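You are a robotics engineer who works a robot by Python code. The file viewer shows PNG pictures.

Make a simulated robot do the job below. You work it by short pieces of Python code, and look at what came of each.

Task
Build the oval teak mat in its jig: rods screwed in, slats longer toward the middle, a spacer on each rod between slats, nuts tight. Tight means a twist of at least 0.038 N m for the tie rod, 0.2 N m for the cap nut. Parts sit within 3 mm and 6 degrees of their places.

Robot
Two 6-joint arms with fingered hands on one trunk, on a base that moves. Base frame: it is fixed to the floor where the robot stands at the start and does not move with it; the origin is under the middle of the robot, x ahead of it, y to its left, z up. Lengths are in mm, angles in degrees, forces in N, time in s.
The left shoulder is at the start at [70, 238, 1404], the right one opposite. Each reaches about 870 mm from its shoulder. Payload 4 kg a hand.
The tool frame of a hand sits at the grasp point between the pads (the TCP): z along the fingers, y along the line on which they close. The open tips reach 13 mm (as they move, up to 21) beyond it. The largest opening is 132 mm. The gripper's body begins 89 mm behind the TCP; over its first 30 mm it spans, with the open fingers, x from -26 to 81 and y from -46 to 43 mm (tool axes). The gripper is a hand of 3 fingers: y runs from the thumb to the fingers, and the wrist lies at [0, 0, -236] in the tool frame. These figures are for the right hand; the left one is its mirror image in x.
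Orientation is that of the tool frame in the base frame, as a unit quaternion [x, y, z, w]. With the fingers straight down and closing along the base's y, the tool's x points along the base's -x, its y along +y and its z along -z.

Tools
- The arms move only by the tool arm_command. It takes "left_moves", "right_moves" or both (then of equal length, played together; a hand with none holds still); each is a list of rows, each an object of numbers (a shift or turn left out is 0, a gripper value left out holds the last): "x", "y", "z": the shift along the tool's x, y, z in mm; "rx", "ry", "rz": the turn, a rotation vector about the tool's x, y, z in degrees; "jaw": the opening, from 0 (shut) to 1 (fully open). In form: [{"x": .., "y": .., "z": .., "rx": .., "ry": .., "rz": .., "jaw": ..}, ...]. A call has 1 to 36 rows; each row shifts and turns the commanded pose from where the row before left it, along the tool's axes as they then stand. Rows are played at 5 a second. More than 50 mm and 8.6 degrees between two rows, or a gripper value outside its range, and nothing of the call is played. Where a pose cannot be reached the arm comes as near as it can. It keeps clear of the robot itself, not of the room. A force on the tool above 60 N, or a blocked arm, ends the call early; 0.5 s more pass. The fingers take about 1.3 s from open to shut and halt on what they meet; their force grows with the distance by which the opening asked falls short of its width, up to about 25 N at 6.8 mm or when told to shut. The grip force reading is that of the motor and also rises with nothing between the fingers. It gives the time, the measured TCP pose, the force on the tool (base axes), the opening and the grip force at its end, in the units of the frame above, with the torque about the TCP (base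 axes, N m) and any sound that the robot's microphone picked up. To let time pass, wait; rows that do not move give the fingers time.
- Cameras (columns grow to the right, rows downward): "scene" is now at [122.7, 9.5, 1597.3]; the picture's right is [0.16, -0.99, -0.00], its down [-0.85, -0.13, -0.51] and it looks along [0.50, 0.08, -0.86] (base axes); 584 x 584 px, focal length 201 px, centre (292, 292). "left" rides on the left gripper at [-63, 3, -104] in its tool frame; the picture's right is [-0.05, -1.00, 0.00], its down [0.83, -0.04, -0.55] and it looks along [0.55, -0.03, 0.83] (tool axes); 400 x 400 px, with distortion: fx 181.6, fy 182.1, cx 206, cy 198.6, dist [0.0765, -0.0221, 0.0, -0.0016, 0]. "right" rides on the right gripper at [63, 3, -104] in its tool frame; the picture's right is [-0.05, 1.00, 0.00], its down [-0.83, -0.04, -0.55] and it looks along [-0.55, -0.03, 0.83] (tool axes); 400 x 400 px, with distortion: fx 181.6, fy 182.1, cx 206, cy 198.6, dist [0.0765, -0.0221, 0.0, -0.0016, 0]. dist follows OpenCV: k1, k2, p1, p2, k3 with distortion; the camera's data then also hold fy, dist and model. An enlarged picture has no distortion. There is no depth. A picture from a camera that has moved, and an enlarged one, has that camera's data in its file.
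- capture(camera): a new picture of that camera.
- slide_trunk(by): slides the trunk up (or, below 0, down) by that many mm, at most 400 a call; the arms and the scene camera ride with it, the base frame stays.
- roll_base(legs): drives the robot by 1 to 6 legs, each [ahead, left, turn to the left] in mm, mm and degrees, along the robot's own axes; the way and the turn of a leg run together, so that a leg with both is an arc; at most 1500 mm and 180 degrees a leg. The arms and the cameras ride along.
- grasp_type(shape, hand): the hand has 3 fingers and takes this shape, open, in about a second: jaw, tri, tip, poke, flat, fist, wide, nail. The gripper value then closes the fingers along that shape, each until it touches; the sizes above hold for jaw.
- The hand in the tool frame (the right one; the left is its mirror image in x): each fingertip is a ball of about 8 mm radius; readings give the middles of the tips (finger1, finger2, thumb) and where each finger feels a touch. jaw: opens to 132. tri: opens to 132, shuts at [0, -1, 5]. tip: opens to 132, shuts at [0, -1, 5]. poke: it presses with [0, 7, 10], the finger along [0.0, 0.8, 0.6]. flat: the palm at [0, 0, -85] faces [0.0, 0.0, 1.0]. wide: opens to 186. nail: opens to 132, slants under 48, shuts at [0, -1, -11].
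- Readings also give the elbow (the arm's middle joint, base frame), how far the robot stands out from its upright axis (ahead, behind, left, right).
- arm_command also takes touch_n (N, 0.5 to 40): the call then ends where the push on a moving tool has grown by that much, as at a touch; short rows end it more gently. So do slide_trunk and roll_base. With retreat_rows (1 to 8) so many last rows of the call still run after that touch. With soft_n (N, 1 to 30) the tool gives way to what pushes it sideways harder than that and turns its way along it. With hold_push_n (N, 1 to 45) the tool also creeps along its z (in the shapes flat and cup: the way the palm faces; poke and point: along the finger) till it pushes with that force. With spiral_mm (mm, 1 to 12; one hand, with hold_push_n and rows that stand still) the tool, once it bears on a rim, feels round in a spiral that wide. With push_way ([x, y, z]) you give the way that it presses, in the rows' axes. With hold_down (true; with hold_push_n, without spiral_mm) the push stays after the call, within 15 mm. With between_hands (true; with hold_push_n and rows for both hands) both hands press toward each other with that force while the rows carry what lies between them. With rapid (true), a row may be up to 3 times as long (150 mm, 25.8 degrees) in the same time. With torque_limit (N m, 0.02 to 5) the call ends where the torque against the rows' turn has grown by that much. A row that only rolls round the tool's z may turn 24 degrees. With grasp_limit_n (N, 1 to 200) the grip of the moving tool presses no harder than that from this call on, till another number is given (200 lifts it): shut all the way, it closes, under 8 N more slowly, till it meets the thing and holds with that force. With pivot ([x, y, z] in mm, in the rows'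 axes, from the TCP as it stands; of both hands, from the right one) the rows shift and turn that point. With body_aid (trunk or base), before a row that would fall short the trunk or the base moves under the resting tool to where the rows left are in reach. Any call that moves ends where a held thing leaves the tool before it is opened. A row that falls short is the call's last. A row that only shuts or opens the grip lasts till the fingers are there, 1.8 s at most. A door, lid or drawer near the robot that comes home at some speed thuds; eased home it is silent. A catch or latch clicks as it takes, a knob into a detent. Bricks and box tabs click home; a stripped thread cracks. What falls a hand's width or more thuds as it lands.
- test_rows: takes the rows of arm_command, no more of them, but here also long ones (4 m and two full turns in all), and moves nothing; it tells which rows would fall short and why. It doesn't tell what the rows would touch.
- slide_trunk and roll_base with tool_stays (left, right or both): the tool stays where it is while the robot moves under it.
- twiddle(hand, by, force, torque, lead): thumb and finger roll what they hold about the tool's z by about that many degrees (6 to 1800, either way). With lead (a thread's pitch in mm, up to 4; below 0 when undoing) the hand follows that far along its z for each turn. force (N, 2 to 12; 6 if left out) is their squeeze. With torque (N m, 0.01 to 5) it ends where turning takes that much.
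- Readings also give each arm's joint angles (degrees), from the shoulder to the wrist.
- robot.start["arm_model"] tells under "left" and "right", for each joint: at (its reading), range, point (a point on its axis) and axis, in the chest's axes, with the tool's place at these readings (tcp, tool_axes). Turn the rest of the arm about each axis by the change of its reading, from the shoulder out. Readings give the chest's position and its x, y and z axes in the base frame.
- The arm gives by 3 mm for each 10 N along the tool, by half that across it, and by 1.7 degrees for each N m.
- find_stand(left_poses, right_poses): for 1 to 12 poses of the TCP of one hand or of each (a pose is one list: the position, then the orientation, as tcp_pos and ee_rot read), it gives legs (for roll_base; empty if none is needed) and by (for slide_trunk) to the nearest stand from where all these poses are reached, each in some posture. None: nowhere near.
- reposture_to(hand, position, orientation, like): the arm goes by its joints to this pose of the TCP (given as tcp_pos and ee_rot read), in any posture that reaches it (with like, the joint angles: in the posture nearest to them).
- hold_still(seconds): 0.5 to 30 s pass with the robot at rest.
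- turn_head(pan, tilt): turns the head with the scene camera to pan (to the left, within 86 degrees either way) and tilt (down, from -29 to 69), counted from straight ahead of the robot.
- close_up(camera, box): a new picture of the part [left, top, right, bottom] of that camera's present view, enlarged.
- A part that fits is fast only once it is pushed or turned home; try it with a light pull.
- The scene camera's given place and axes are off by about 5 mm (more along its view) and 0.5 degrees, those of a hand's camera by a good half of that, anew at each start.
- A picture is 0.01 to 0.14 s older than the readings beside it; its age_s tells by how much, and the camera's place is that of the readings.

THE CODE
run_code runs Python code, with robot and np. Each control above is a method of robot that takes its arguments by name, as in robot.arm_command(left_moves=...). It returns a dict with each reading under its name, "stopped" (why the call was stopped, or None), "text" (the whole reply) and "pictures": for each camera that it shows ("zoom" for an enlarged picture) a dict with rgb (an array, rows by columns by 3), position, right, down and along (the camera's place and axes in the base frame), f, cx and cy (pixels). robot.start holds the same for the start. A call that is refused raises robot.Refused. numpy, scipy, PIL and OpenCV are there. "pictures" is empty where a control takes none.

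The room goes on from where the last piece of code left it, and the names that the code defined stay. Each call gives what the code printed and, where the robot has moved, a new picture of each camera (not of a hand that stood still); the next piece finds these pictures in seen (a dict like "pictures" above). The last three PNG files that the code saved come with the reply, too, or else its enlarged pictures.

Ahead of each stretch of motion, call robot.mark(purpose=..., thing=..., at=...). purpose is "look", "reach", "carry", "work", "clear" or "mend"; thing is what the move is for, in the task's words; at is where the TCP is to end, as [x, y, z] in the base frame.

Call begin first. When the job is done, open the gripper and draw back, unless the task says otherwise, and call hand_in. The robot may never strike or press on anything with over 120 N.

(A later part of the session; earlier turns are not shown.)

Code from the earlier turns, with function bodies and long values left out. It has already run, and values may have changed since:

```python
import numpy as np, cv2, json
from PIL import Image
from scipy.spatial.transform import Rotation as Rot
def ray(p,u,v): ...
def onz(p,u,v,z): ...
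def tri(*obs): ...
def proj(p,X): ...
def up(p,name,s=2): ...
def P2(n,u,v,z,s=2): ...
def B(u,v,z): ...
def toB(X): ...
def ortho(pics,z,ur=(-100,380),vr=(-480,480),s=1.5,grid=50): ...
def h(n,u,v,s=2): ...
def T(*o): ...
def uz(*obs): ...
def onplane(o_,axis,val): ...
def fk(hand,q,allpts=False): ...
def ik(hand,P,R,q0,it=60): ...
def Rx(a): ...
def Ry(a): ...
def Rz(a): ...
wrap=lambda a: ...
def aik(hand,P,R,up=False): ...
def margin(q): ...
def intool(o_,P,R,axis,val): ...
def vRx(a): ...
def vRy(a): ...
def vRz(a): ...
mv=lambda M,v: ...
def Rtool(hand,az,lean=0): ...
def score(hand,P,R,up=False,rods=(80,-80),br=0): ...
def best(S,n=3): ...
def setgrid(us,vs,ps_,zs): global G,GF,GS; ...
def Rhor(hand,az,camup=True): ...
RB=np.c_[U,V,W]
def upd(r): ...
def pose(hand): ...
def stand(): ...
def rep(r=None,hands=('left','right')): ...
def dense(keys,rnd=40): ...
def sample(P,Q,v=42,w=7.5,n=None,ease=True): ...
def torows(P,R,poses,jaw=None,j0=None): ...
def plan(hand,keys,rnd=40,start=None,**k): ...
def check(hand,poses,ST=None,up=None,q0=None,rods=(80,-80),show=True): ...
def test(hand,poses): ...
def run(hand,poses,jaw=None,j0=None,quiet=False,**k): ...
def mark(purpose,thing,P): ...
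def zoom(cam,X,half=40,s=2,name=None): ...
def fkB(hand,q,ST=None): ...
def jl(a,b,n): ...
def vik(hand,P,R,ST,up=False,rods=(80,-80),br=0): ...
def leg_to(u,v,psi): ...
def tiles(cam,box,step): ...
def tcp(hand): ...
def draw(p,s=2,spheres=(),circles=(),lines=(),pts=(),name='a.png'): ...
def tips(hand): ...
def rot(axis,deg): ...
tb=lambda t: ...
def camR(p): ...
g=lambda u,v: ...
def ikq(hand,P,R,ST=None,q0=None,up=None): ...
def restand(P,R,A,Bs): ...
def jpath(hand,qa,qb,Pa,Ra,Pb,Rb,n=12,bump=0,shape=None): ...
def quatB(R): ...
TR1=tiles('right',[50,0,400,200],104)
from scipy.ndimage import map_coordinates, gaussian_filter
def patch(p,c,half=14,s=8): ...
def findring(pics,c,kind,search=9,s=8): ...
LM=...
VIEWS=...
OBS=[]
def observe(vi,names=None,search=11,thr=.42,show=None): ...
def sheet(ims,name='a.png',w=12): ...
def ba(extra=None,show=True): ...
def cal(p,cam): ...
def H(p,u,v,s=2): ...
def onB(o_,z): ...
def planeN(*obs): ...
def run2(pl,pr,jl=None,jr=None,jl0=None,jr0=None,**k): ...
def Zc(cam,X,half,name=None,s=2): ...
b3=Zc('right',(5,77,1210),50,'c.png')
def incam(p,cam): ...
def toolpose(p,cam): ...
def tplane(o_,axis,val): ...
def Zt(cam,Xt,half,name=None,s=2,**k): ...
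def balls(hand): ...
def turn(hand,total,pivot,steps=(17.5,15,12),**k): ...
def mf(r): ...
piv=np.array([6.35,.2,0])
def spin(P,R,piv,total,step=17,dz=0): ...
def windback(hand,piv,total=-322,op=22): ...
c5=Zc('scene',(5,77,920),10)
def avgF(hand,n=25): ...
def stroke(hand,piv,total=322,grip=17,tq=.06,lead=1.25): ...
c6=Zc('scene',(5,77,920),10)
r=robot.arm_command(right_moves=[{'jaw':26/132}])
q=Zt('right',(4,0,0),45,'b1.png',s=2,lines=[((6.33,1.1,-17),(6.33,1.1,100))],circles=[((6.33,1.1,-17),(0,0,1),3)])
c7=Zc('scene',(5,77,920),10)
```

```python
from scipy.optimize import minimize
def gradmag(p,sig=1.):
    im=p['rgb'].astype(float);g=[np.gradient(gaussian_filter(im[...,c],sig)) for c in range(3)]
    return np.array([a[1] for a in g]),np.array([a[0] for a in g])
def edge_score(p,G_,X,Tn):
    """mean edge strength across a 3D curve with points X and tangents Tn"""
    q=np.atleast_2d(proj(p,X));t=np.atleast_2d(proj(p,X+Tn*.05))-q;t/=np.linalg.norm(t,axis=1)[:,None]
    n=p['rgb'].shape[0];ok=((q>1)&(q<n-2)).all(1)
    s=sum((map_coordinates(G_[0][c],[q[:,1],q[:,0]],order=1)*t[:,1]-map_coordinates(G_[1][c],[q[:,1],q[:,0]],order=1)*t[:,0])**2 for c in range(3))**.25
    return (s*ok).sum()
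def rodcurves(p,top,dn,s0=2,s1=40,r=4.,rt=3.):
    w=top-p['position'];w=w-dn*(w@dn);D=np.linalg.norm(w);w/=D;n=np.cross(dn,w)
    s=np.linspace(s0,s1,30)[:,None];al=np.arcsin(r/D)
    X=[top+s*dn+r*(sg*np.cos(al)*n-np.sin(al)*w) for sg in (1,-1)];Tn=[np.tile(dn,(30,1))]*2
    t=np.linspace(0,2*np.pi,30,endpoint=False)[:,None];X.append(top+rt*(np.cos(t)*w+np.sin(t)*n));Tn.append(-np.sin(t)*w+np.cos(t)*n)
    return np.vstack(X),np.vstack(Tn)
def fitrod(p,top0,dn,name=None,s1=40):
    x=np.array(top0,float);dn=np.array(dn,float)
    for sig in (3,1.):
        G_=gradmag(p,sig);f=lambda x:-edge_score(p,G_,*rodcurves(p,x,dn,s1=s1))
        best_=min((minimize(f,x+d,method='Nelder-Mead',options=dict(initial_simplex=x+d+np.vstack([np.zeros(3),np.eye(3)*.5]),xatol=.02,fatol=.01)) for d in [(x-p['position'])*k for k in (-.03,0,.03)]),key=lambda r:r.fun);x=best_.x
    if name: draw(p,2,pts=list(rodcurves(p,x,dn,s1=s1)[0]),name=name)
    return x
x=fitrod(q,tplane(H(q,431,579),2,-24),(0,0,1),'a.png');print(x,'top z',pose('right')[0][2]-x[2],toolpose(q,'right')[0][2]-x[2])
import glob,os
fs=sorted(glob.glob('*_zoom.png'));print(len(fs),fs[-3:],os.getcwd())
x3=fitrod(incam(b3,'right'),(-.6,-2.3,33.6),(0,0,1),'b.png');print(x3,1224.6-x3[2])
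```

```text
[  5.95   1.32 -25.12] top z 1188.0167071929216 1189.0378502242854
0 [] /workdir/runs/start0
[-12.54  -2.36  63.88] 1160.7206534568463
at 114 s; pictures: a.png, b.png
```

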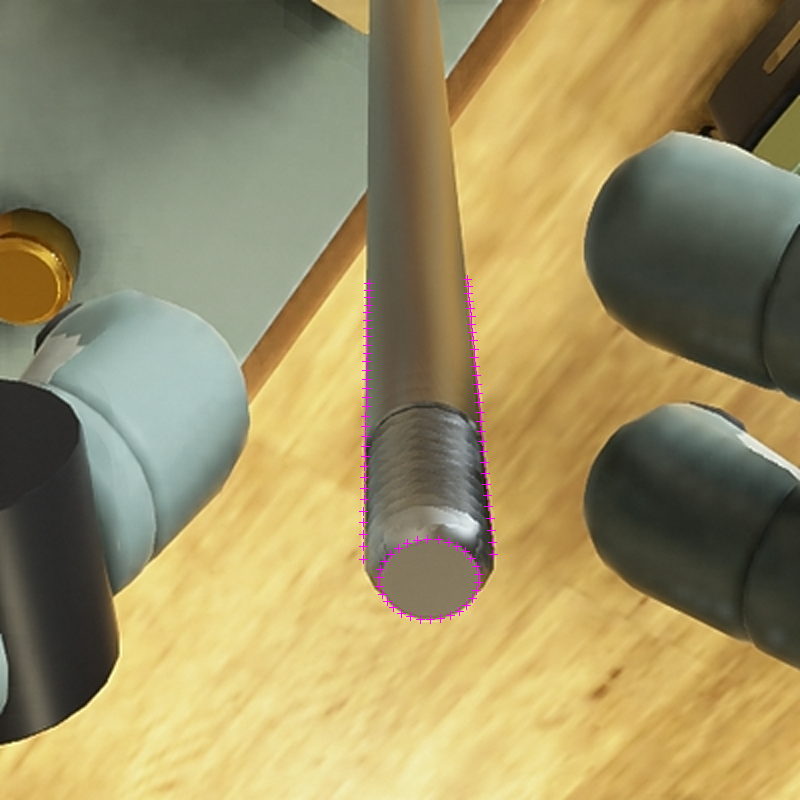

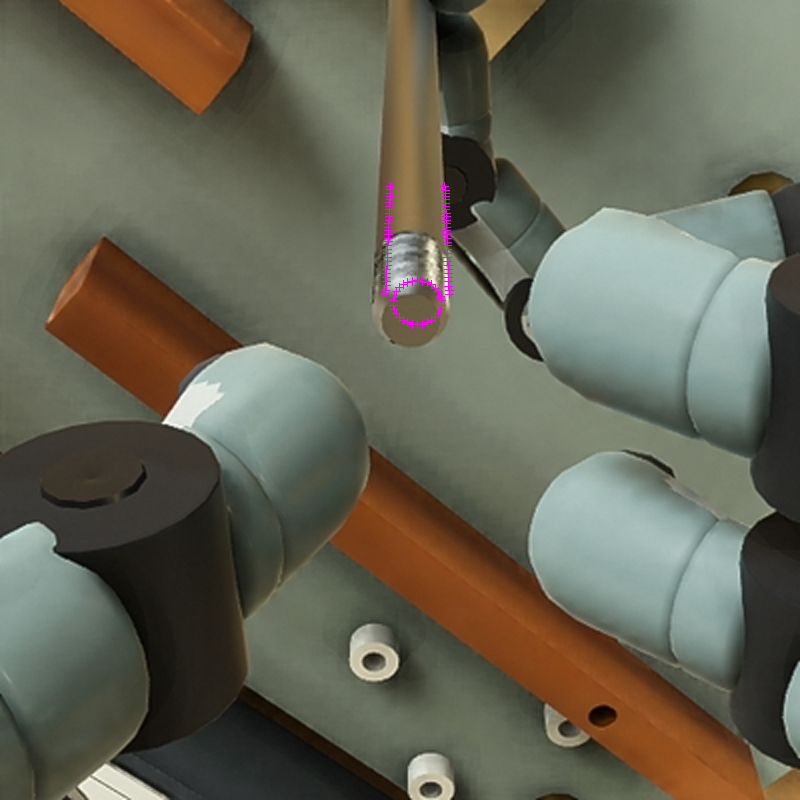

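```python
mark('work','tie rod',pose('right')[0])
P,R=pose('right');pv=np.array([5.6,.4,0]);ps=spin(P,R,pv,-200,dz=-3)
r=run('right',ps,jaw=20/132)
q=Zt('right',(4,0,0),45);x=fitrod(q,(6,1.3,-22),(0,0,1),'a.png');print(x)
r=robot.arm_command(right_moves=[{'jaw':0}],grasp_limit_n=200);rep(r,('right',));print(r.get('right_touch'),r['right_fingertips'])
q=Zt('right',(4,0,0),45);x=fitrod(q,x,(0,0,1),'b.png',s1=15);print(x)
```

```text
stopped: None | t 116.7
right joints allow a turn about the tool's z of: [210.0, -130.0]
right P [  11.26   74.3  1164.7 ] z [-0.01  0.   -1.  ] x [-0.84  0.54  0.01] F [0.5  0.45 0.4 ] M [ 0.    0.01 -0.03] open 21.1 grip 0.1 q [68.0, -16.8, 0.0, 34.1, -6.2, -103.0, -43.1]
stand [-660.41  141.91    0.01 1450.1 ]
[  6.37   0.79 -22.98]
stopped: None | t 118.2
right joints allow a turn about the tool's z of: [210.0, -130.0]
right P [  11.5   74.1 1164.4] z [-0.  0. -1.] x [-0.84  0.54  0.  ] F [-1.08 -0.    0.4 ] M [ 0.04  0.02 -0.01] open 1.6 grip 22.3 q [68.0, -16.8, 0.0, 34.1, -6.2, -102.9, -42.9]
stand [-660.41  141.91    0.01 1450.1 ]
[[8.1, 6.2, 5.5], None, [3.2, -1.6, 2.6]] [[11.8, 8.8, 4.1], [-11.9, 2.7, 3.2], [0.3, -7.0, 3.3]]
[  2.5    2.78 -20.75]
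at 118 s; pictures: scene, right, a.png, b.png
```

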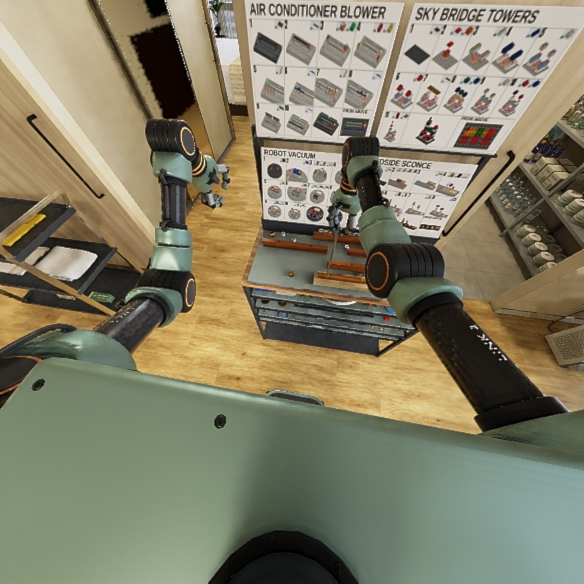

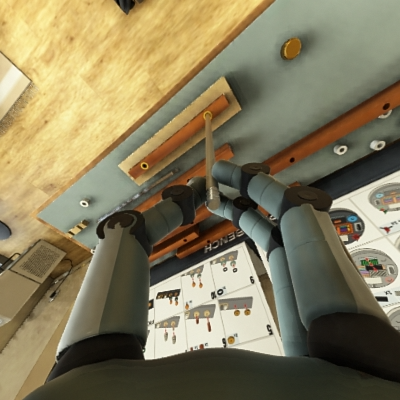

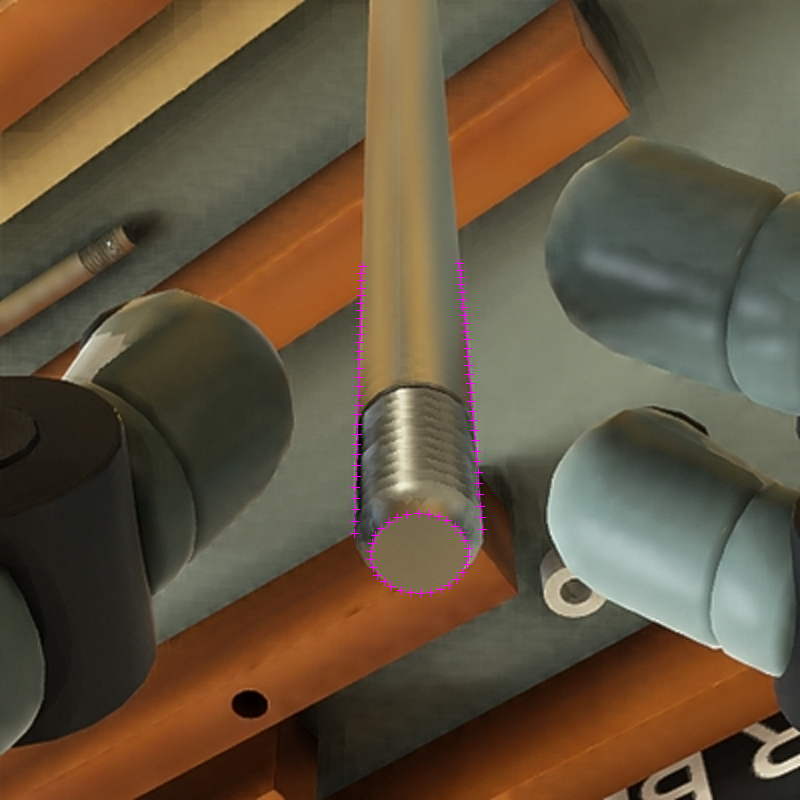

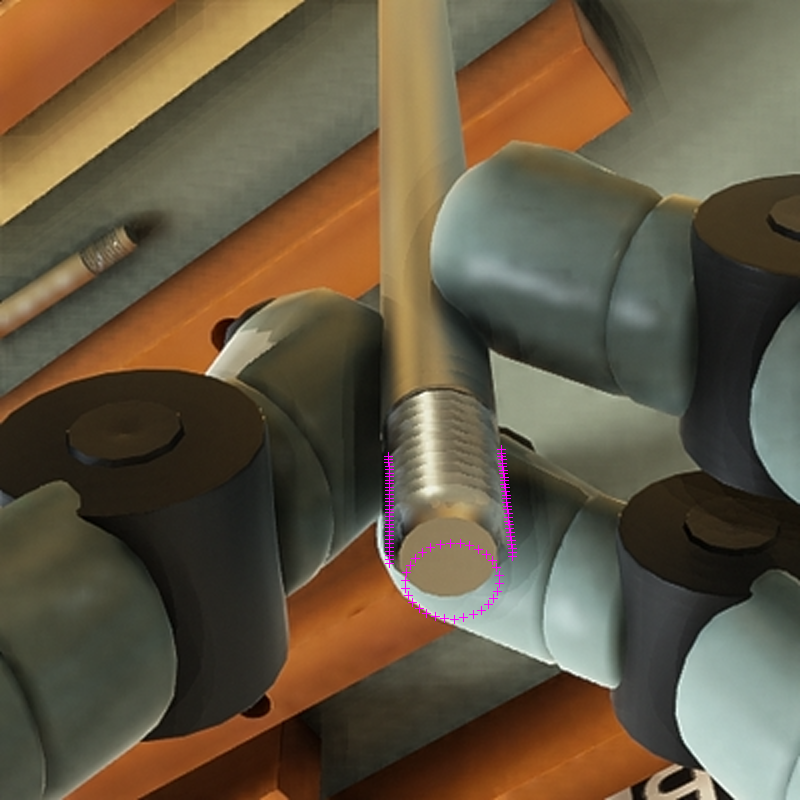

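```python
P,R=pose('right')
r=robot.arm_command(right_moves=[{'rz':4,'z':.014}]*25,pivot=[5.65,2.0,0],torque_limit=.05);rep(r,('right',));print(r.get('right_touch'),r['right_fingertips'])
print('turned',np.degrees(Rot.from_matrix(R.T@pose('right')[1]).as_rotvec()))
q=Zt('right',(4,0,0),45,'a.png')
```

```text
stopped: stopped in row 8 (right hand): the torque grew by the amount asked; the commanded pose is now the measured one | t 120.9
right joints allow a turn about the tool's z of: [180.0, -150.0] stopped in row 8 (right hand): the torque grew by the amount asked; the commanded pose is now the measured one
right P [   8.68   72.96 1164.1 ] z [-0.  0. -1.] x [-0.48  0.88  0.  ] F [ 0.52 -0.85 -0.1 ] M [ 0.04 -0.01  0.03] open 0.3 grip 25.3 q [66.3, -17.0, 0.0, 37.3, -6.9, -104.3, -14.6]
stand [-660.41  141.91    0.01 1450.1 ]
[[7.9, 4.4, 5.0], None, [1.1, -1.1, 2.1]] [[11.9, 8.2, 4.8], [-11.8, -1.7, 0.7], [0.0, -5.9, 2.2]]
turned [ 0.06  0.   28.63]
at 121 s; pictures: scene, right, a.png
```

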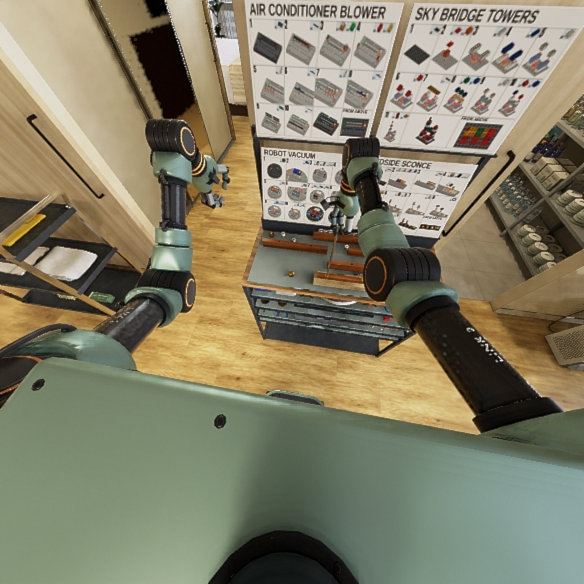

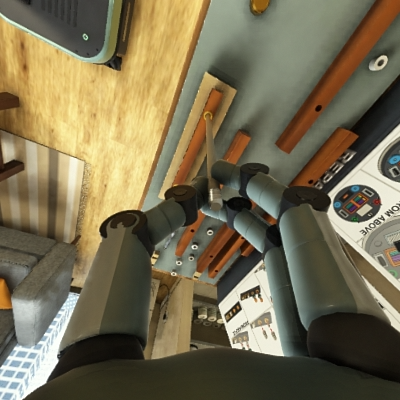

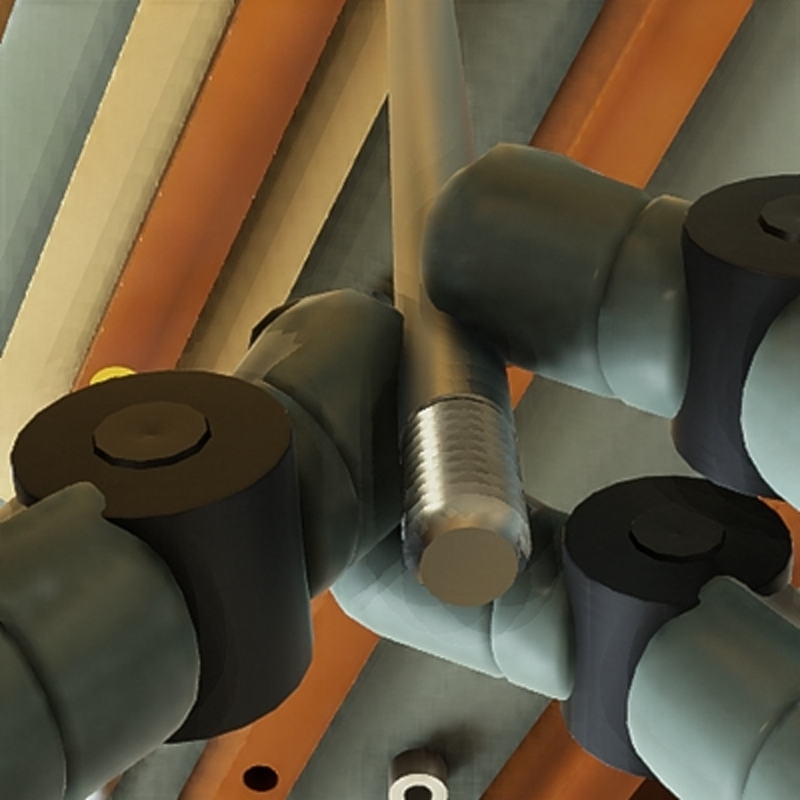

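```python
Ms=[]
for i in range(5):
    r=robot.hold_still(seconds=.5);upd(r);Ms.append(r['right_moment'])
print(np.array(Ms),np.mean(Ms,0),mf(r),r['right_grasp_force'])
print(r['text'])
```

```text
[[-0.01  0.05  0.03]
 [ 0.    0.02 -0.02]
 [-0.03  0.    0.01]
 [ 0.02  0.03  0.05]
 [ 0.02  0.02  0.05]] [0.   0.02 0.02] ['left_mean force: [-0.06, 0.1, 0.06]', 'right_mean force: [0.3, -1.01, 0.59]'] 11.0
clock: 123.5
left_tcp_pos: [310.4, 424.5, 1244.9]
left_ee_rot: [0.69, -0.669, 0.126, -0.249]
left_force: [-0.9, -0.5, -0.2]
left_mean force: [-0.06, 0.1, 0.06]
left_moment: [0.01, 0.02, 0.02]
left_opening: 18.4
left_grasp_force: 0.1
left_shape: nail
left_fingertips: [[-11.5, 18.3, -10.5], [11.5, 18.1, -10.1], [0.4, -20.2, -12.6]]
left_joint angles: [45.6, 15.1, 0.0, 87.1, 16.4, -100.3, 160.1]
left_elbow: [-41.6, 279.5, 1254.0]
right_tcp_pos: [432.6, 51.5, 1164.3]
right_ee_rot: [0.341, 0.94, -0.002, -0.001]
right_force: [-0.4, -0.7, 1.0]
right_mean force: [0.3, -1.01, 0.59]
right_moment: [0.02, 0.02, 0.05]
right_opening: 0.4
right_grasp_force: 11.0
right_shape: tip
right_fingertips: [[11.9, 8.2, 4.8], [-12.0, 0.8, 1.7], [-0.9, -6.8, 2.6]]
right_touch: [[7.1, 5.7, 6.0], -, [2.0, -1.7, 3.1]]
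right_joint angles: [66.4, -17.0, 0.0, 37.1, -6.9, -104.3, -14.6]
right_elbow: [174.5, -135.1, 1354.3]
trunk travel left (down, up): [-895.0, 45.0]
robot x, y, heading: [-214.4, -131.5, 21.7]
stands out: [732.0, 271.0, 418.0, 305.0]
chest position: [-210.4, -133.0, 1450.1]
chest axes: [[0.9295, 0.3689, -0.0036], [-0.3689, 0.9295, -0.0006], [0.0031, 0.0019, 1.0]]
head pan, tilt: [9.0, 59.3]
at 123 s; pictures: scene
```

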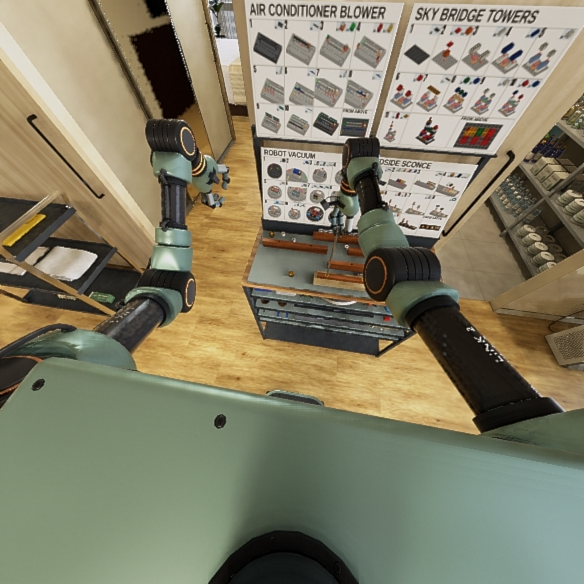

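```python
P,R=pose('right')
r=robot.arm_command(right_moves=[{'jaw':0}],grasp_limit_n=26);upd(r);print(r['right_grasp_force'],r['right_moment'],r.get('right_touch'))
r=robot.arm_command(right_moves=[{'rz':3}]*10,pivot=[5.0,2.0,0],torque_limit=.045);rep(r,('right',));print(r.get('right_touch'),r['right_fingertips'])
print('turned',np.degrees(Rot.from_matrix(R.T@pose('right')[1]).as_rotvec()))
q=Zt('right',(4,0,0),45,'a.png')
```

```text
11.3 [0.03, -0.01, 0.07] [[8.0, 5.3, 5.0], None, [2.4, -1.6, 2.8]]
stopped: None | t 127.0
right joints allow a turn about the tool's z of: [150.0, -180.0]
right P [   5.7    75.22 1164.5 ] z [-0.  0. -1.] x [0.02 1.   0.  ] F [ 0.8  -0.43 -0.7 ] M [ 0.02 -0.01  0.05] open 0.2 grip 11.3 q [65.3, -17.2, 0.0, 39.1, -7.2, -105.2, 15.1]
stand [-660.31  141.88    0.01 1450.1 ]
[[7.7, 5.1, 4.9], None, [0.2, -1.9, 3.5]] [[11.9, 8.2, 4.8], [-11.8, -2.2, 0.8], [0.1, -6.1, 3.1]]
turned [-0.18  0.26 29.76]
at 127 s; pictures: scene, right, a.png
```

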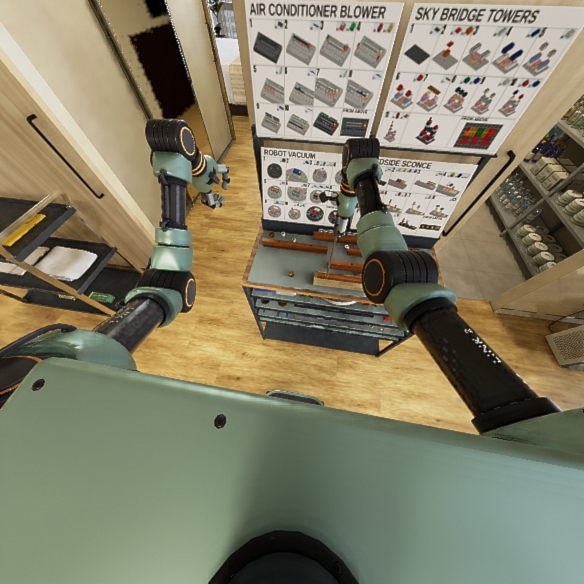

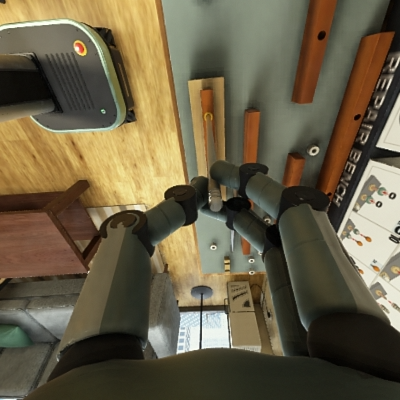

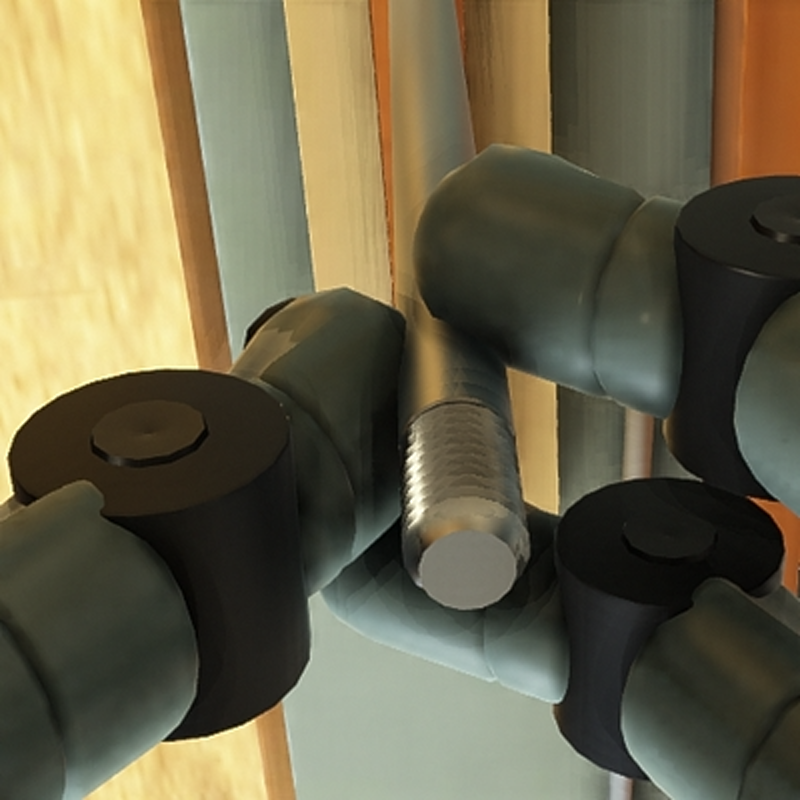

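```python
TR1c=[cal(p,'right') for p in TR1]
Image.fromarray(ortho(TR1c,874.7,ur=(-70,180),vr=(-450,130),s=2.4,grid=25)).save('a.png')
SP=np.array([-515,45,0,1450.])
Rpush=rot([0,1,0],6)@Rtool('right',-90);print(Rpush)
Ph,Rh_=restand((0,-111,955),Rpush,SP,stand());print(Ph)
P,R=pose('right')
keys=[(P+[0,0,42],R),(P+[-55,-12,40],Rh_@rot([1,0,0],0) if False else rot([0,1,0],-10)@R),((-150,0,1080),rot([0,1,0],-14)@R),(Ph,Rh_)]
ps=plan('right',keys,v=42,rnd=[15,40,50]);o=check('right',ps,rods=(77,));print(o)
for pz in ((0,-111,955),(15,-111,880),(-20,-111,880)): print(ikq('right',pz,Rpush,SP))
print(ikq('right',(40,-180,868),Rtool('right',-90),SP))
```

```text
[[-0.    0.99 -0.1 ]
 [ 1.    0.    0.  ]
 [ 0.   -0.1  -0.99]]
[-145.29  -14.03  955.1 ]
right 11 rows; min margin -19.7 (row 5) clearance -1, max jump 23; end q [  24.  -11.    0.   74.  -10. -104.    3.]
[[   5.7    75.22 1184.43   67.62  -16.8    37.45   -6.34 -105.92   15.2     6.2   166.12    2.32]
 [ -17.43   70.17 1205.66   57.69  -19.15   60.02  -12.16 -114.63   11.81    0.37  156.72   22.57]
 [ -53.7    59.23 1195.46   44.66  -22.86   81.32  -20.7  -116.96    5.21   -8.9   113.85   21.29]
 [ -78.69   44.77 1168.16   36.25  -23.79   90.57  -23.69 -115.73    1.17  -13.38   82.6     9.26]
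 [-102.01   30.13 1139.33   28.67  -23.96   97.52  -24.9  -113.55   -1.9   -17.05   51.9     7.58]
 [-125.18   15.54 1110.36   21.4   -23.58  103.29  -24.82 -110.7    -4.24  -19.75   20.2     7.28]
 [-142.2     3.21 1076.68   16.61  -21.34  104.46  -22.26 -108.44   -4.23  -17.01   -0.79    4.79]
 [-148.23   -4.6  1038.23   16.19  -17.53   98.93  -17.99 -107.53   -1.88  -11.3    -0.8     5.53]
 [-146.93   -9.14  998.65   19.07  -13.91   88.41  -13.67 -106.59    0.89   -5.86   18.12   10.53]
 [-145.81  -12.47  968.96   22.    -11.72   79.01  -10.87 -105.01    2.45   -1.68   36.49    9.4 ]
 [-145.29  -14.03  955.1    23.65  -10.82   74.05   -9.68 -103.95    3.05    0.41   46.1     4.96]]
[  23.65  -10.82    0.     74.05   -9.68 -103.95    3.05]
[ 28.56  -8.82   0.    53.13  -7.26 -88.02   5.28]
[ 20.32  -9.84   0.    65.42  -8.82 -92.06   4.08]
[ 28.22  -1.36   0.    52.68  -1.21 -80.9    0.84]
at 127 s; pictures: a.png
```

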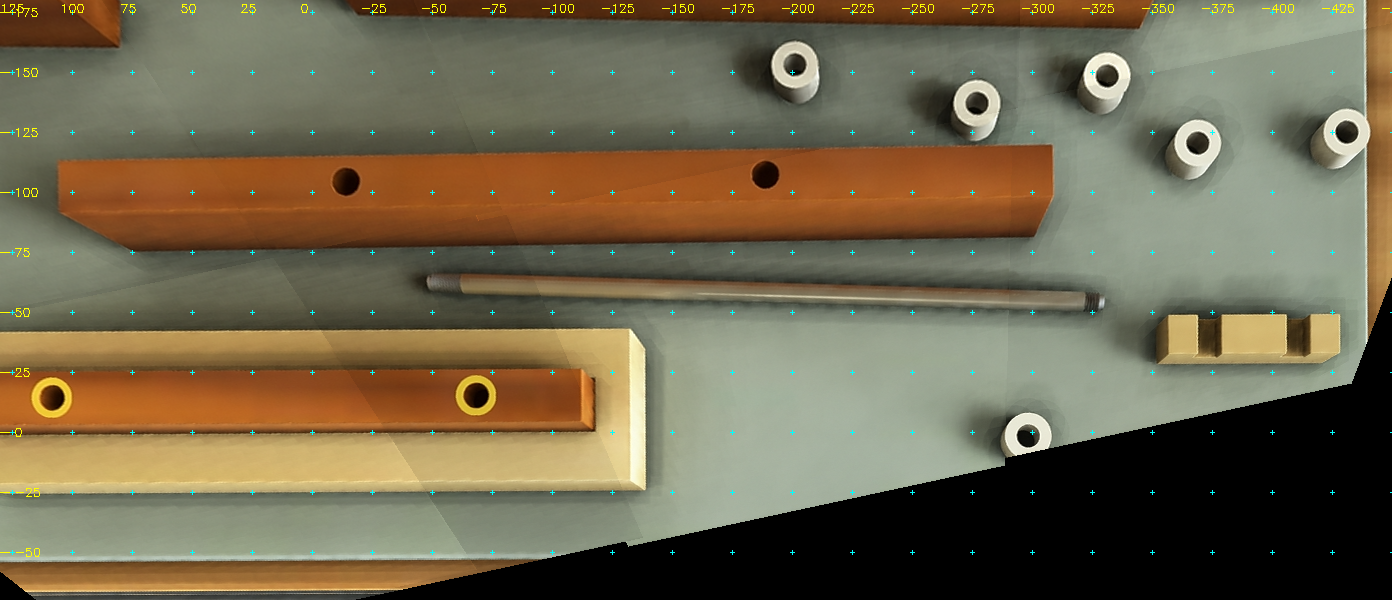

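```python
SP=np.array([-470,75,0,1450.])
RA=Rtool('right',-89)
Ph,Rh_=restand((90.4,-111,950),RA,SP,stand());print(Ph)
for pz in ((90,-111,950),(90,-111,886),(123,-66,888),(123,-66,930),(58,-180,868),(58,-180,960)): print(ikq('right',pz,RA,SP))
P,R=pose('right');Pa=P+[0,-4,40]
qa=ikq('right',Pa,R);qb=ikq('right',Ph,Rh_);print(qa,qb)
keys=[(Pa,R)]+jpath('right',qa,qb,Pa,R,Ph,Rh_,n=8,shape=[1.6,.7,1,1.2,1,1,1])
ps=plan('right',keys,v=42,rnd=12);o=check('right',ps,rods=(77,));print(o);test('right',ps)
```

```text
[-99.88 -44.02 950.1 ]
[ 27.45  -6.4    0.    68.41  -5.71 -95.98   1.36]
[ 28.85  -5.63   0.    54.64  -4.96 -83.62   2.28]
[ 40.28  -9.35   0.    35.11  -7.34 -75.88   6.88]
[ 36.7  -10.14   0.    49.    -8.13 -86.17   5.65]
[ 21.8    2.01   0.    62.45   1.88 -84.27  -1.94]
[  21.      2.47    0.     80.32    2.35 -101.33   -1.42]
[  68.9   -16.51    0.     38.76   -5.96 -108.44   14.91] [ 27.53  -6.4    0.    68.28  -5.7  -95.93   1.37]
right 11 rows; min margin 6.4 (row 0) clearance 75, max jump 5; end q [ 28.  -6.   0.  68.  -6. -96.   1.]
[[   5.7    73.32 1183.51   67.36  -16.64   37.82   -6.36 -106.02   15.      6.36  165.25    2.06]
 [  15.46   51.88 1200.56   67.65  -14.69   40.8    -5.98 -107.27   13.56    7.73  181.84    2.98]
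 [  22.57   25.78 1175.16   62.85  -12.24   45.76   -5.93 -104.82   10.9    10.18  162.61    4.96]
 [  17.23    9.78 1141.03   57.39  -10.8    50.14   -5.9  -102.97    8.86   12.03  138.32    5.46]
 [   5.91   -2.32 1106.67   52.14   -9.76   53.87   -5.87 -101.51    7.24   13.    117.94    5.25]
 [  -9.34  -12.44 1073.18   47.08   -8.92   57.17   -5.84 -100.23    5.86   12.74  104.05    5.06]
 [ -27.47  -21.36 1040.78   42.2    -8.19   60.11   -5.79  -99.03    4.62   12.38   98.34    4.89]
 [ -48.77  -29.23 1010.06   37.34   -7.57   63.01   -5.78  -98.05    3.49   11.45  101.75    4.85]
 [ -72.35  -36.48  980.94   32.57   -7.01   65.75   -5.77  -97.13    2.44   10.15   93.62    4.77]
 [ -91.12  -41.62  959.91   29.09   -6.6    67.6    -5.74  -96.38    1.7     9.19   80.49    3.49]
 [ -99.88  -44.02  950.1    27.53   -6.4    68.28   -5.7   -95.93    1.37    8.8    74.68    1.56]]
every row is in reach
right fingertips at the last pose, as now bent (base frame): [[379.0, -85.0, 945.0], [378.0, -111.0, 949.0], [370.0, -101.0, 947.0]]
at 127 s; pictures: scene
```

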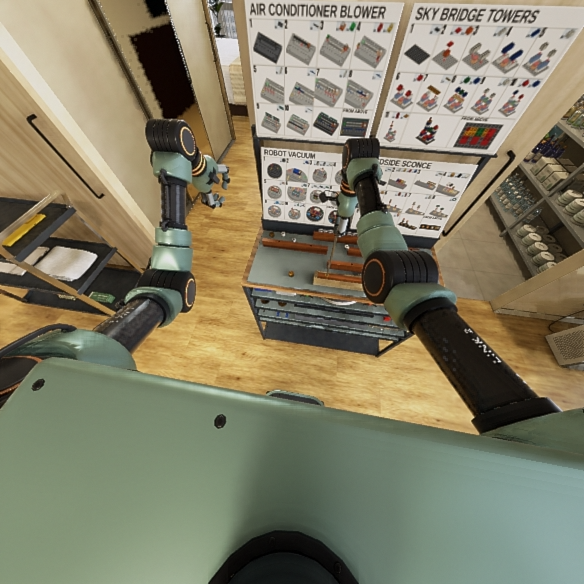

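```python
RTOP=1188.2
RODS={'L':np.array([5.6,77.0])}
def hull(hand,op=30):
    y=op/2+9
    S=[((70,3,-103),16),((82,3,-125),16),((48,3,-118),12),((0,20,-110),29),((0,-20,-110),29),((0,0,-140),36),((0,0,-175),40),((0,0,-205),42),((0,0,-236),50),((-34,0,-100),10),((-34,0,-125),10),
       ((12,50,-52),12),((-12,50,-52),12),((0,-50,-48),13),((12,42,-72),11),((-12,42,-72),11),((0,-42,-70),12)]
    yd=min(62,y+17);S+=[((12,yd,-22),10),((-12,yd,-22),10),((0,-yd,-19),11)]
    C=np.array([s[0] for s in S],float);C[:,0]*=(1 if hand=='right' else -1);return C,np.array([s[1] for s in S],float)
def hclear(hand,poses,op=30,rods=None,show=True):
    C,Rr=hull(hand,op);out=[]
    for k in range(len(poses)):
        for t in ((.5,1) if k else (1,)):
            p,r_=poses[k];X=p+C@r_.T
            if t<1: p0,r0=poses[k-1];X=(X+p0+C@r0.T)/2
            d=999;j=-1
            for c in (RODS.values() if rods is None else rods):
                dd=np.sqrt(((X[:,:2]-c)**2).sum(1)+np.maximum(0,X[:,2]-RTOP)**2)-Rr-4
                if dd.min()<d: d,j=dd.min(),dd.argmin()
            wall=(np.where(X[:,2]<935,290-X[:,0],(290+(X[:,2]-935)*.36-X[:,0])*.94)-Rr).min()
            out.append((d,j,k,wall,(X[:,2]-Rr)[:11].min()))
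    out=np.array(out);i=out[:,0].argmin()
    if show: print('hand-rod clearance %.0f (ball %d, row %d); wall %.0f; lowest body z %.0f'%(out[i,0],out[i,1],out[i,2],out[:,3].min(),out[:,4].min()))
    return out
keys=[(Pa,R),((12,-5,1200),R),((-25,-52,1110),Rh_),(Ph,Rh_)]
ps=plan('right',keys,v=42,rnd=[12,45,60]);o=check('right',ps,rods=(77,));hclear('right',ps);test('right',ps);print(o[:,[0,1,2,9]])
```

```text
right 11 rows; min margin 3.0 (row 3) clearance 75, max jump 7; end q [ 28.  -6.   0.  68.  -6. -96.   1.]
hand-rod clearance 29 (ball 19, row 0); wall 310; lowest body z 1031
every row is in reach
right fingertips at the last pose, as now bent (base frame): [[378.0, -84.0, 945.0], [378.0, -110.0, 949.0], [370.0, -101.0, 947.0]]
[[   5.7    73.21 1184.59    6.37]
 [   7.73   46.65 1203.05    5.21]
 [   8.89    7.21 1196.24    3.74]
 [  -0.42  -20.75 1169.79    3.02]
 [ -14.53  -37.28 1135.78    3.55]
 [ -30.12  -47.3  1099.97    5.11]
 [ -46.84  -49.66 1063.36    7.52]
 [ -63.95  -47.85 1026.82   10.62]
 [ -81.06  -46.02  990.29   11.12]
 [ -93.89  -44.65  962.89    9.49]
 [ -99.88  -44.02  950.1     8.8 ]]
at 127 s; pictures: scene
```

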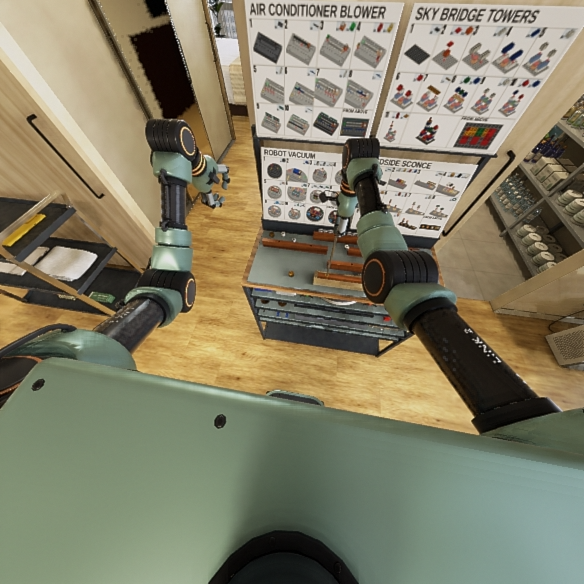

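```python
mark('clear','tie rod',Ph)
rows=[{'jaw':34/132}]+torows(P,R,ps)
r=robot.arm_command(right_moves=rows);rep(r,('right',))
e1=Zc('scene',(5,77,1180),20);e2=Zc('scene',(5,77,920),20);Image.fromarray(np.hstack([e1['rgb'],e2['rgb']])).save('a.png')
mark('reach','slat',(90,-111,950))
r=robot.grasp_type(shape='nail',hand='right');upd(r)
r=robot.roll_base(legs=[leg_to(*SP[:3])]);rep(r)
TR2=tiles('right',[100,0,330,330],104);TR2c=[cal(p,'right') for p in TR2]
Image.fromarray(ortho(TR2c,910.7,ur=(-70,250),vr=(-450,130),s=2.4,grid=25)).save('b.png')
```

```text
stopped: None | t 131.5
right joints allow a turn about the tool's z of: [170.0, -170.0]
right P [-100.    -45.78  950.4 ] z [ 0. -0. -1.] x [-0.01  1.   -0.  ] F [ 0.84 -0.87 -0.4 ] M [-0.01 -0.02 -0.02] open 33.5 grip 0.1 q [27.1, -6.9, 0.0, 69.7, -6.3, -96.5, 1.8]
stand [-660.41  141.91    0.01 1450.1 ]
stopped: None | t 134.8
left P [ 219.12  399.94 1246.  ] z [ 0.54 -0.02 -0.84] x [-0.29 -0.94 -0.16] F [ 0.47 -0.72  0.3 ] M [ 0.04 -0.01 -0.02] open 18.4 grip 0.0 q [45.6, 15.1, 0.0, 87.0, 16.3, -100.2, 160.1]
right P [  86.73 -111.23  950.3 ] z [ 0. -0. -1.] x [-0.01  1.   -0.  ] F [-0.19  0.07  0.5 ] M [-0.04 -0.01  0.02] open 131.3 grip 0.0 q [27.1, -6.8, 0.0, 69.8, -6.2, -96.5, 1.8]
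stand [-472.72   74.26    0.01 1449.1 ]
at 135 s; pictures: scene, right, left, a.png, b.png
```

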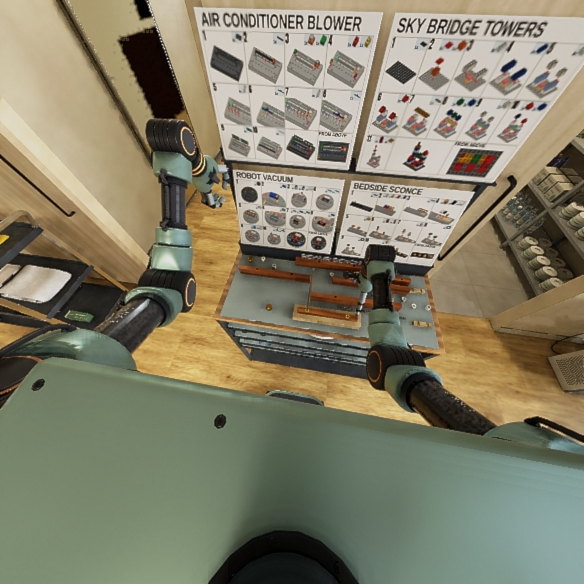

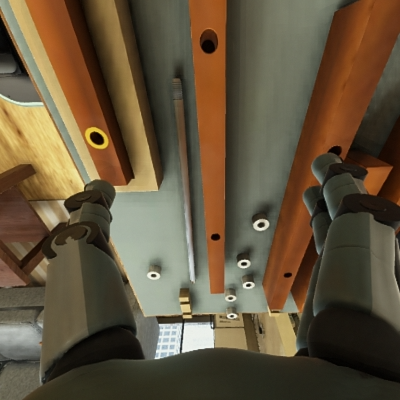

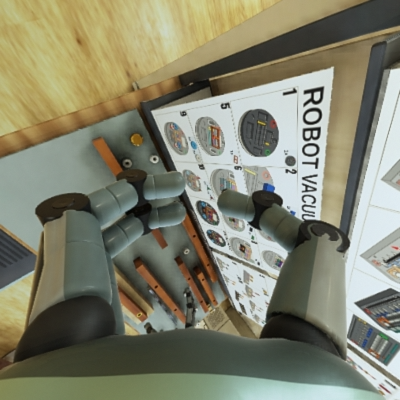

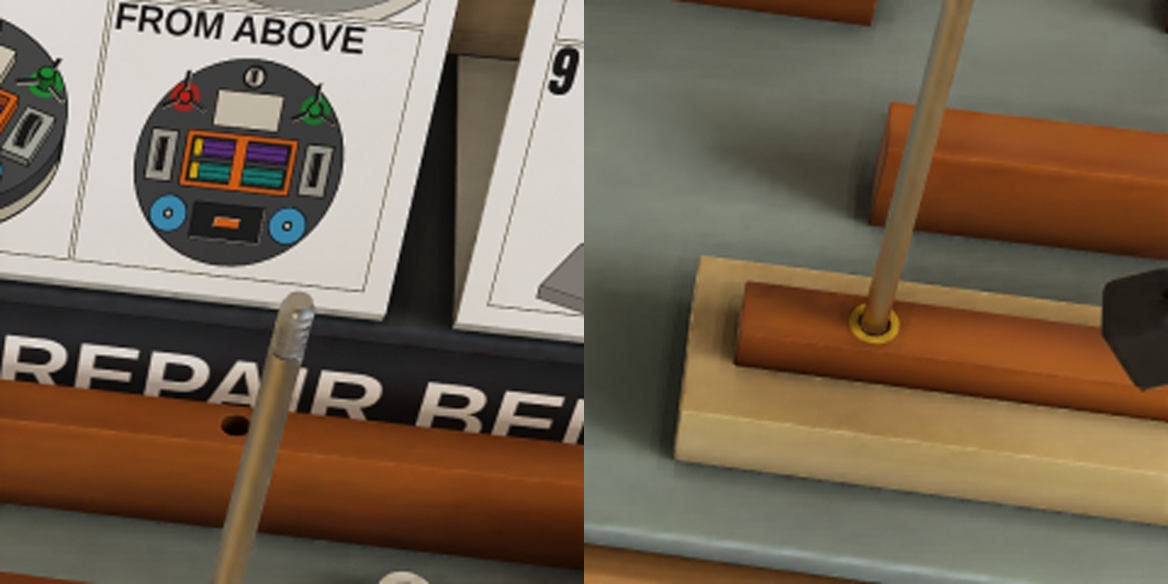

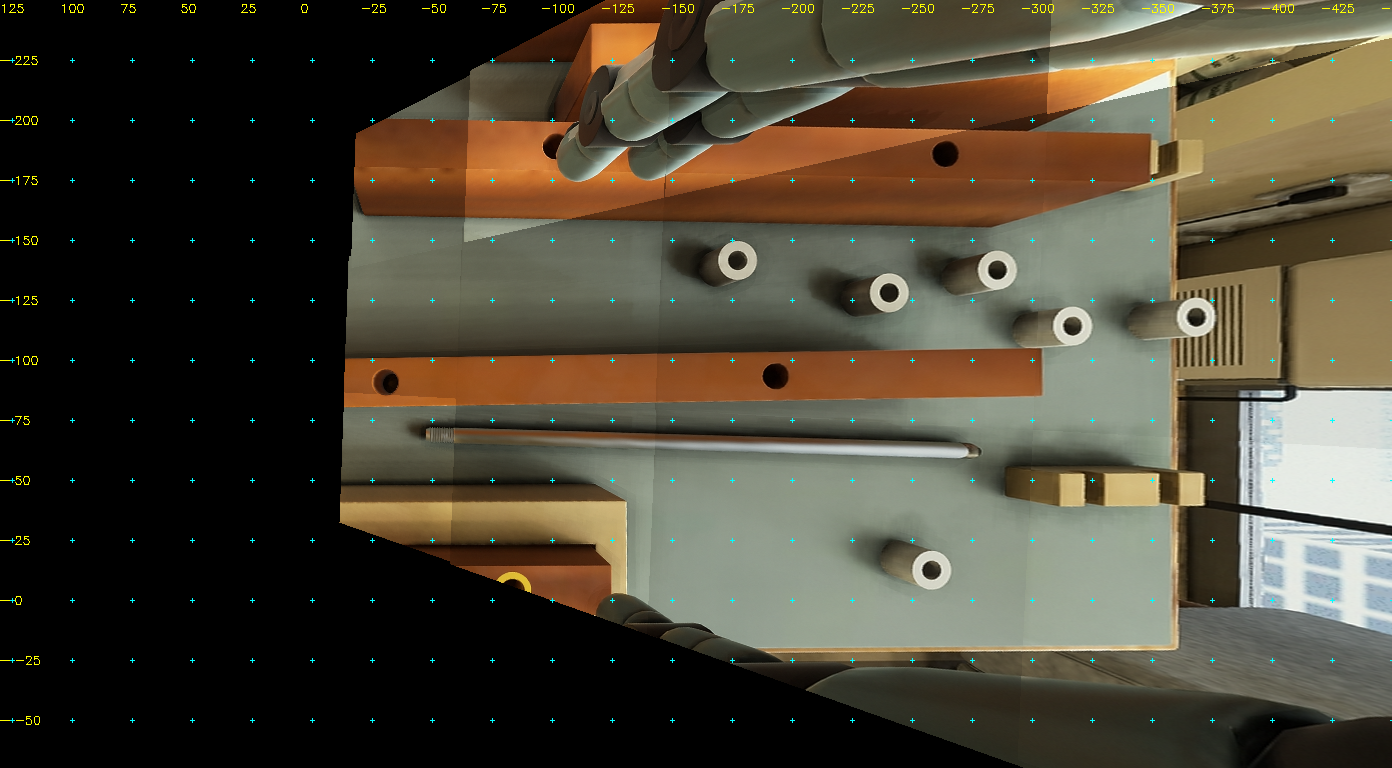

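```python
VIEWS.append(('right',TR2));vi=len(VIEWS)-1
def observe(vi,names=None,search=6,thr=.6):
    cam,pics=VIEWS[vi];ims=[];pc=[cal(p,cam) for p in pics]
    for n in names or LM:
        c,k=LM[n];r=findring(pc,c,k,search)
        if r is None: continue
        im=cv2.resize(r[2],(120,120),interpolation=cv2.INTER_AREA);cv2.putText(im,'%d %s %.2f'%(vi,n,r[1]),(2,10),0,.38,(0,255,255) if r[1]>thr else (255,0,0),1);ims.append(im)
        if r[1]>thr:
            u_,v_=proj(r[3],B(*r[0]));OBS.append((vi,n,onz(r[3]['raw'],u_,v_,c[2])))
    return ims
sheet(observe(vi));ba()
def Zr(cam,X,half,name=None,s=2):
    """enlarged hand picture, placed by the present tool reading (so that offsets to the hand carry no reading noise)"""
    P,R=pose(cam);q=Zt(cam,R.T@(np.array(X,float)-P),half);return toworld(q,cam,name,s)
def toworld(q,cam,name=None,s=2):
    P,R=tcp(cam);w=dict(q);w['position']=P+R@q['position']
    for k in ('right','down','along'): w[k]=R@q[k]
    if name: up(w,name,s)
    return w
def rings(cam,items,half=30,search=8):
    out={}
    for n,(c,k) in items.items():
        p=Zr(cam,c,half) if cam!='scene' else Zc(cam,c,20);r=findring([p],c,k,search);out[n]=(r[0],round(r[1],2)) if r else None
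    return out
print(rings('right',{n:LM[n] for n in ('A1','A2')}))
```

```text
rms 0.2137773589679859 z [914.87 910.93 882.84] [0.96 0.91 0.94]
[[ 2.15 -4.12  2.29  0.29 -0.04 -0.44]
 [ 2.16 -1.08 -4.66  0.08  0.1  -0.12]
 [-2.6  -0.82 -0.36  0.09  0.17 -0.23]] 
 [[1.39 1.54 1.27 0.1  0.09 0.12]
 [0.97 1.02 1.   0.16 0.15 0.14]
 [0.8  0.93 0.98 0.08 0.1  0.11]]
{'A1': [89.8, -31.9, 910.9], 'A2': [92.7, -191.9, 910.9], 'B1': [186.5, -101.5, 910.9], 'B2': [184.0, -261.4, 910.9], 'C1': [227.1, -155.7, 910.9], 'C2': [228.8, -315.7, 910.9], 'D1': [266.8, 54.0, 910.9], 'D2': [268.2, -105.9, 910.9], 'iL': [6.3, 76.7, 914.9], 'iR': [7.3, -83.3, 914.9], 's1': [-1.3, -297.2, 882.9], 's2': [123.3, -427.6, 882.8], 's3': [118.8, -366.5, 882.8], 's4': [146.2, -329.3, 882.9], 's5': [134.9, -276.0, 882.9], 's6': [150.7, -201.5, 882.8], 's7': [225.6, -12.0, 882.8], 's8': [230.9, 262.4, 882.8], 's9': [265.8, 324.5, 882.8]}
view noise rms [0.21 0.38 0.5  0.04 0.02 0.02]
{'A1': (array([ 89.06, -33.26, 910.92]), np.float64(0.66)), 'A2': (array([  91.95, -192.89,  910.91]), np.float64(1.04))}
at 135 s; pictures: a.png
```

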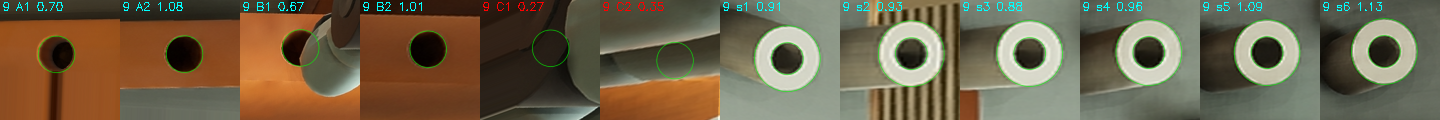

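```python
OBS[:]=[o for o in OBS if not (o[0]==9 and o[1] in ('B1','A1'))]
P,R=pose('right');Pg=np.array([90.5,-113,887.])
mark('reach','slat',Pg)
ps=[(P+(Pg-P)*np.array([min(1,2*t+.2),min(1,2*t+.2),t]),RA) for t in (.03,.08,.16,.28,.45,.65,.83,.95,1)]
r=run('right',ps,jaw=34/132,touch_n=None) if False else run('right',ps,jaw=34/132)
r=robot.arm_command(right_moves=[{'jaw':0}],grasp_limit_n=14);rep(r,('right',));print(r.get('right_touch'),r['right_fingertips'])
```

```text
stopped: None | t 137.1
right joints allow a turn about the tool's z of: [170.0, -170.0]
right P [  91.81 -113.89  888.5 ] z [ 0.  0. -1.] x [-0.02  1.    0.  ] F [ 1.15 -0.35  1.4 ] M [ 0.01  0.1  -0.01] open 33.4 grip 0.1 q [29.9, -5.7, 0.0, 54.0, -5.0, -83.9, 2.2]
stand [-472.72   74.26    0.11 1448.9 ]
stopped: None | t 138.7
right joints allow a turn about the tool's z of: [170.0, -170.0]
right P [  90.02 -112.43  885.8 ] z [ 0. -0. -1.] x [-0.02  1.   -0.  ] F [-1.06  0.31  0.7 ] M [-0.02  0.01  0.01] open 15.6 grip 13.9 q [29.4, -5.7, 0.0, 54.5, -5.1, -83.8, 2.2]
stand [-472.82   74.3     0.01 1448.8 ]
[[12.1, 9.4, -12.0], [-11.7, 8.4, -11.3], [0.0, -10.7, -13.2]] [[11.9, 14.1, -12.0], [-11.2, 14.0, -11.4], [0.1, -18.3, -13.2]]
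at 139 s; pictures: scene, right
```

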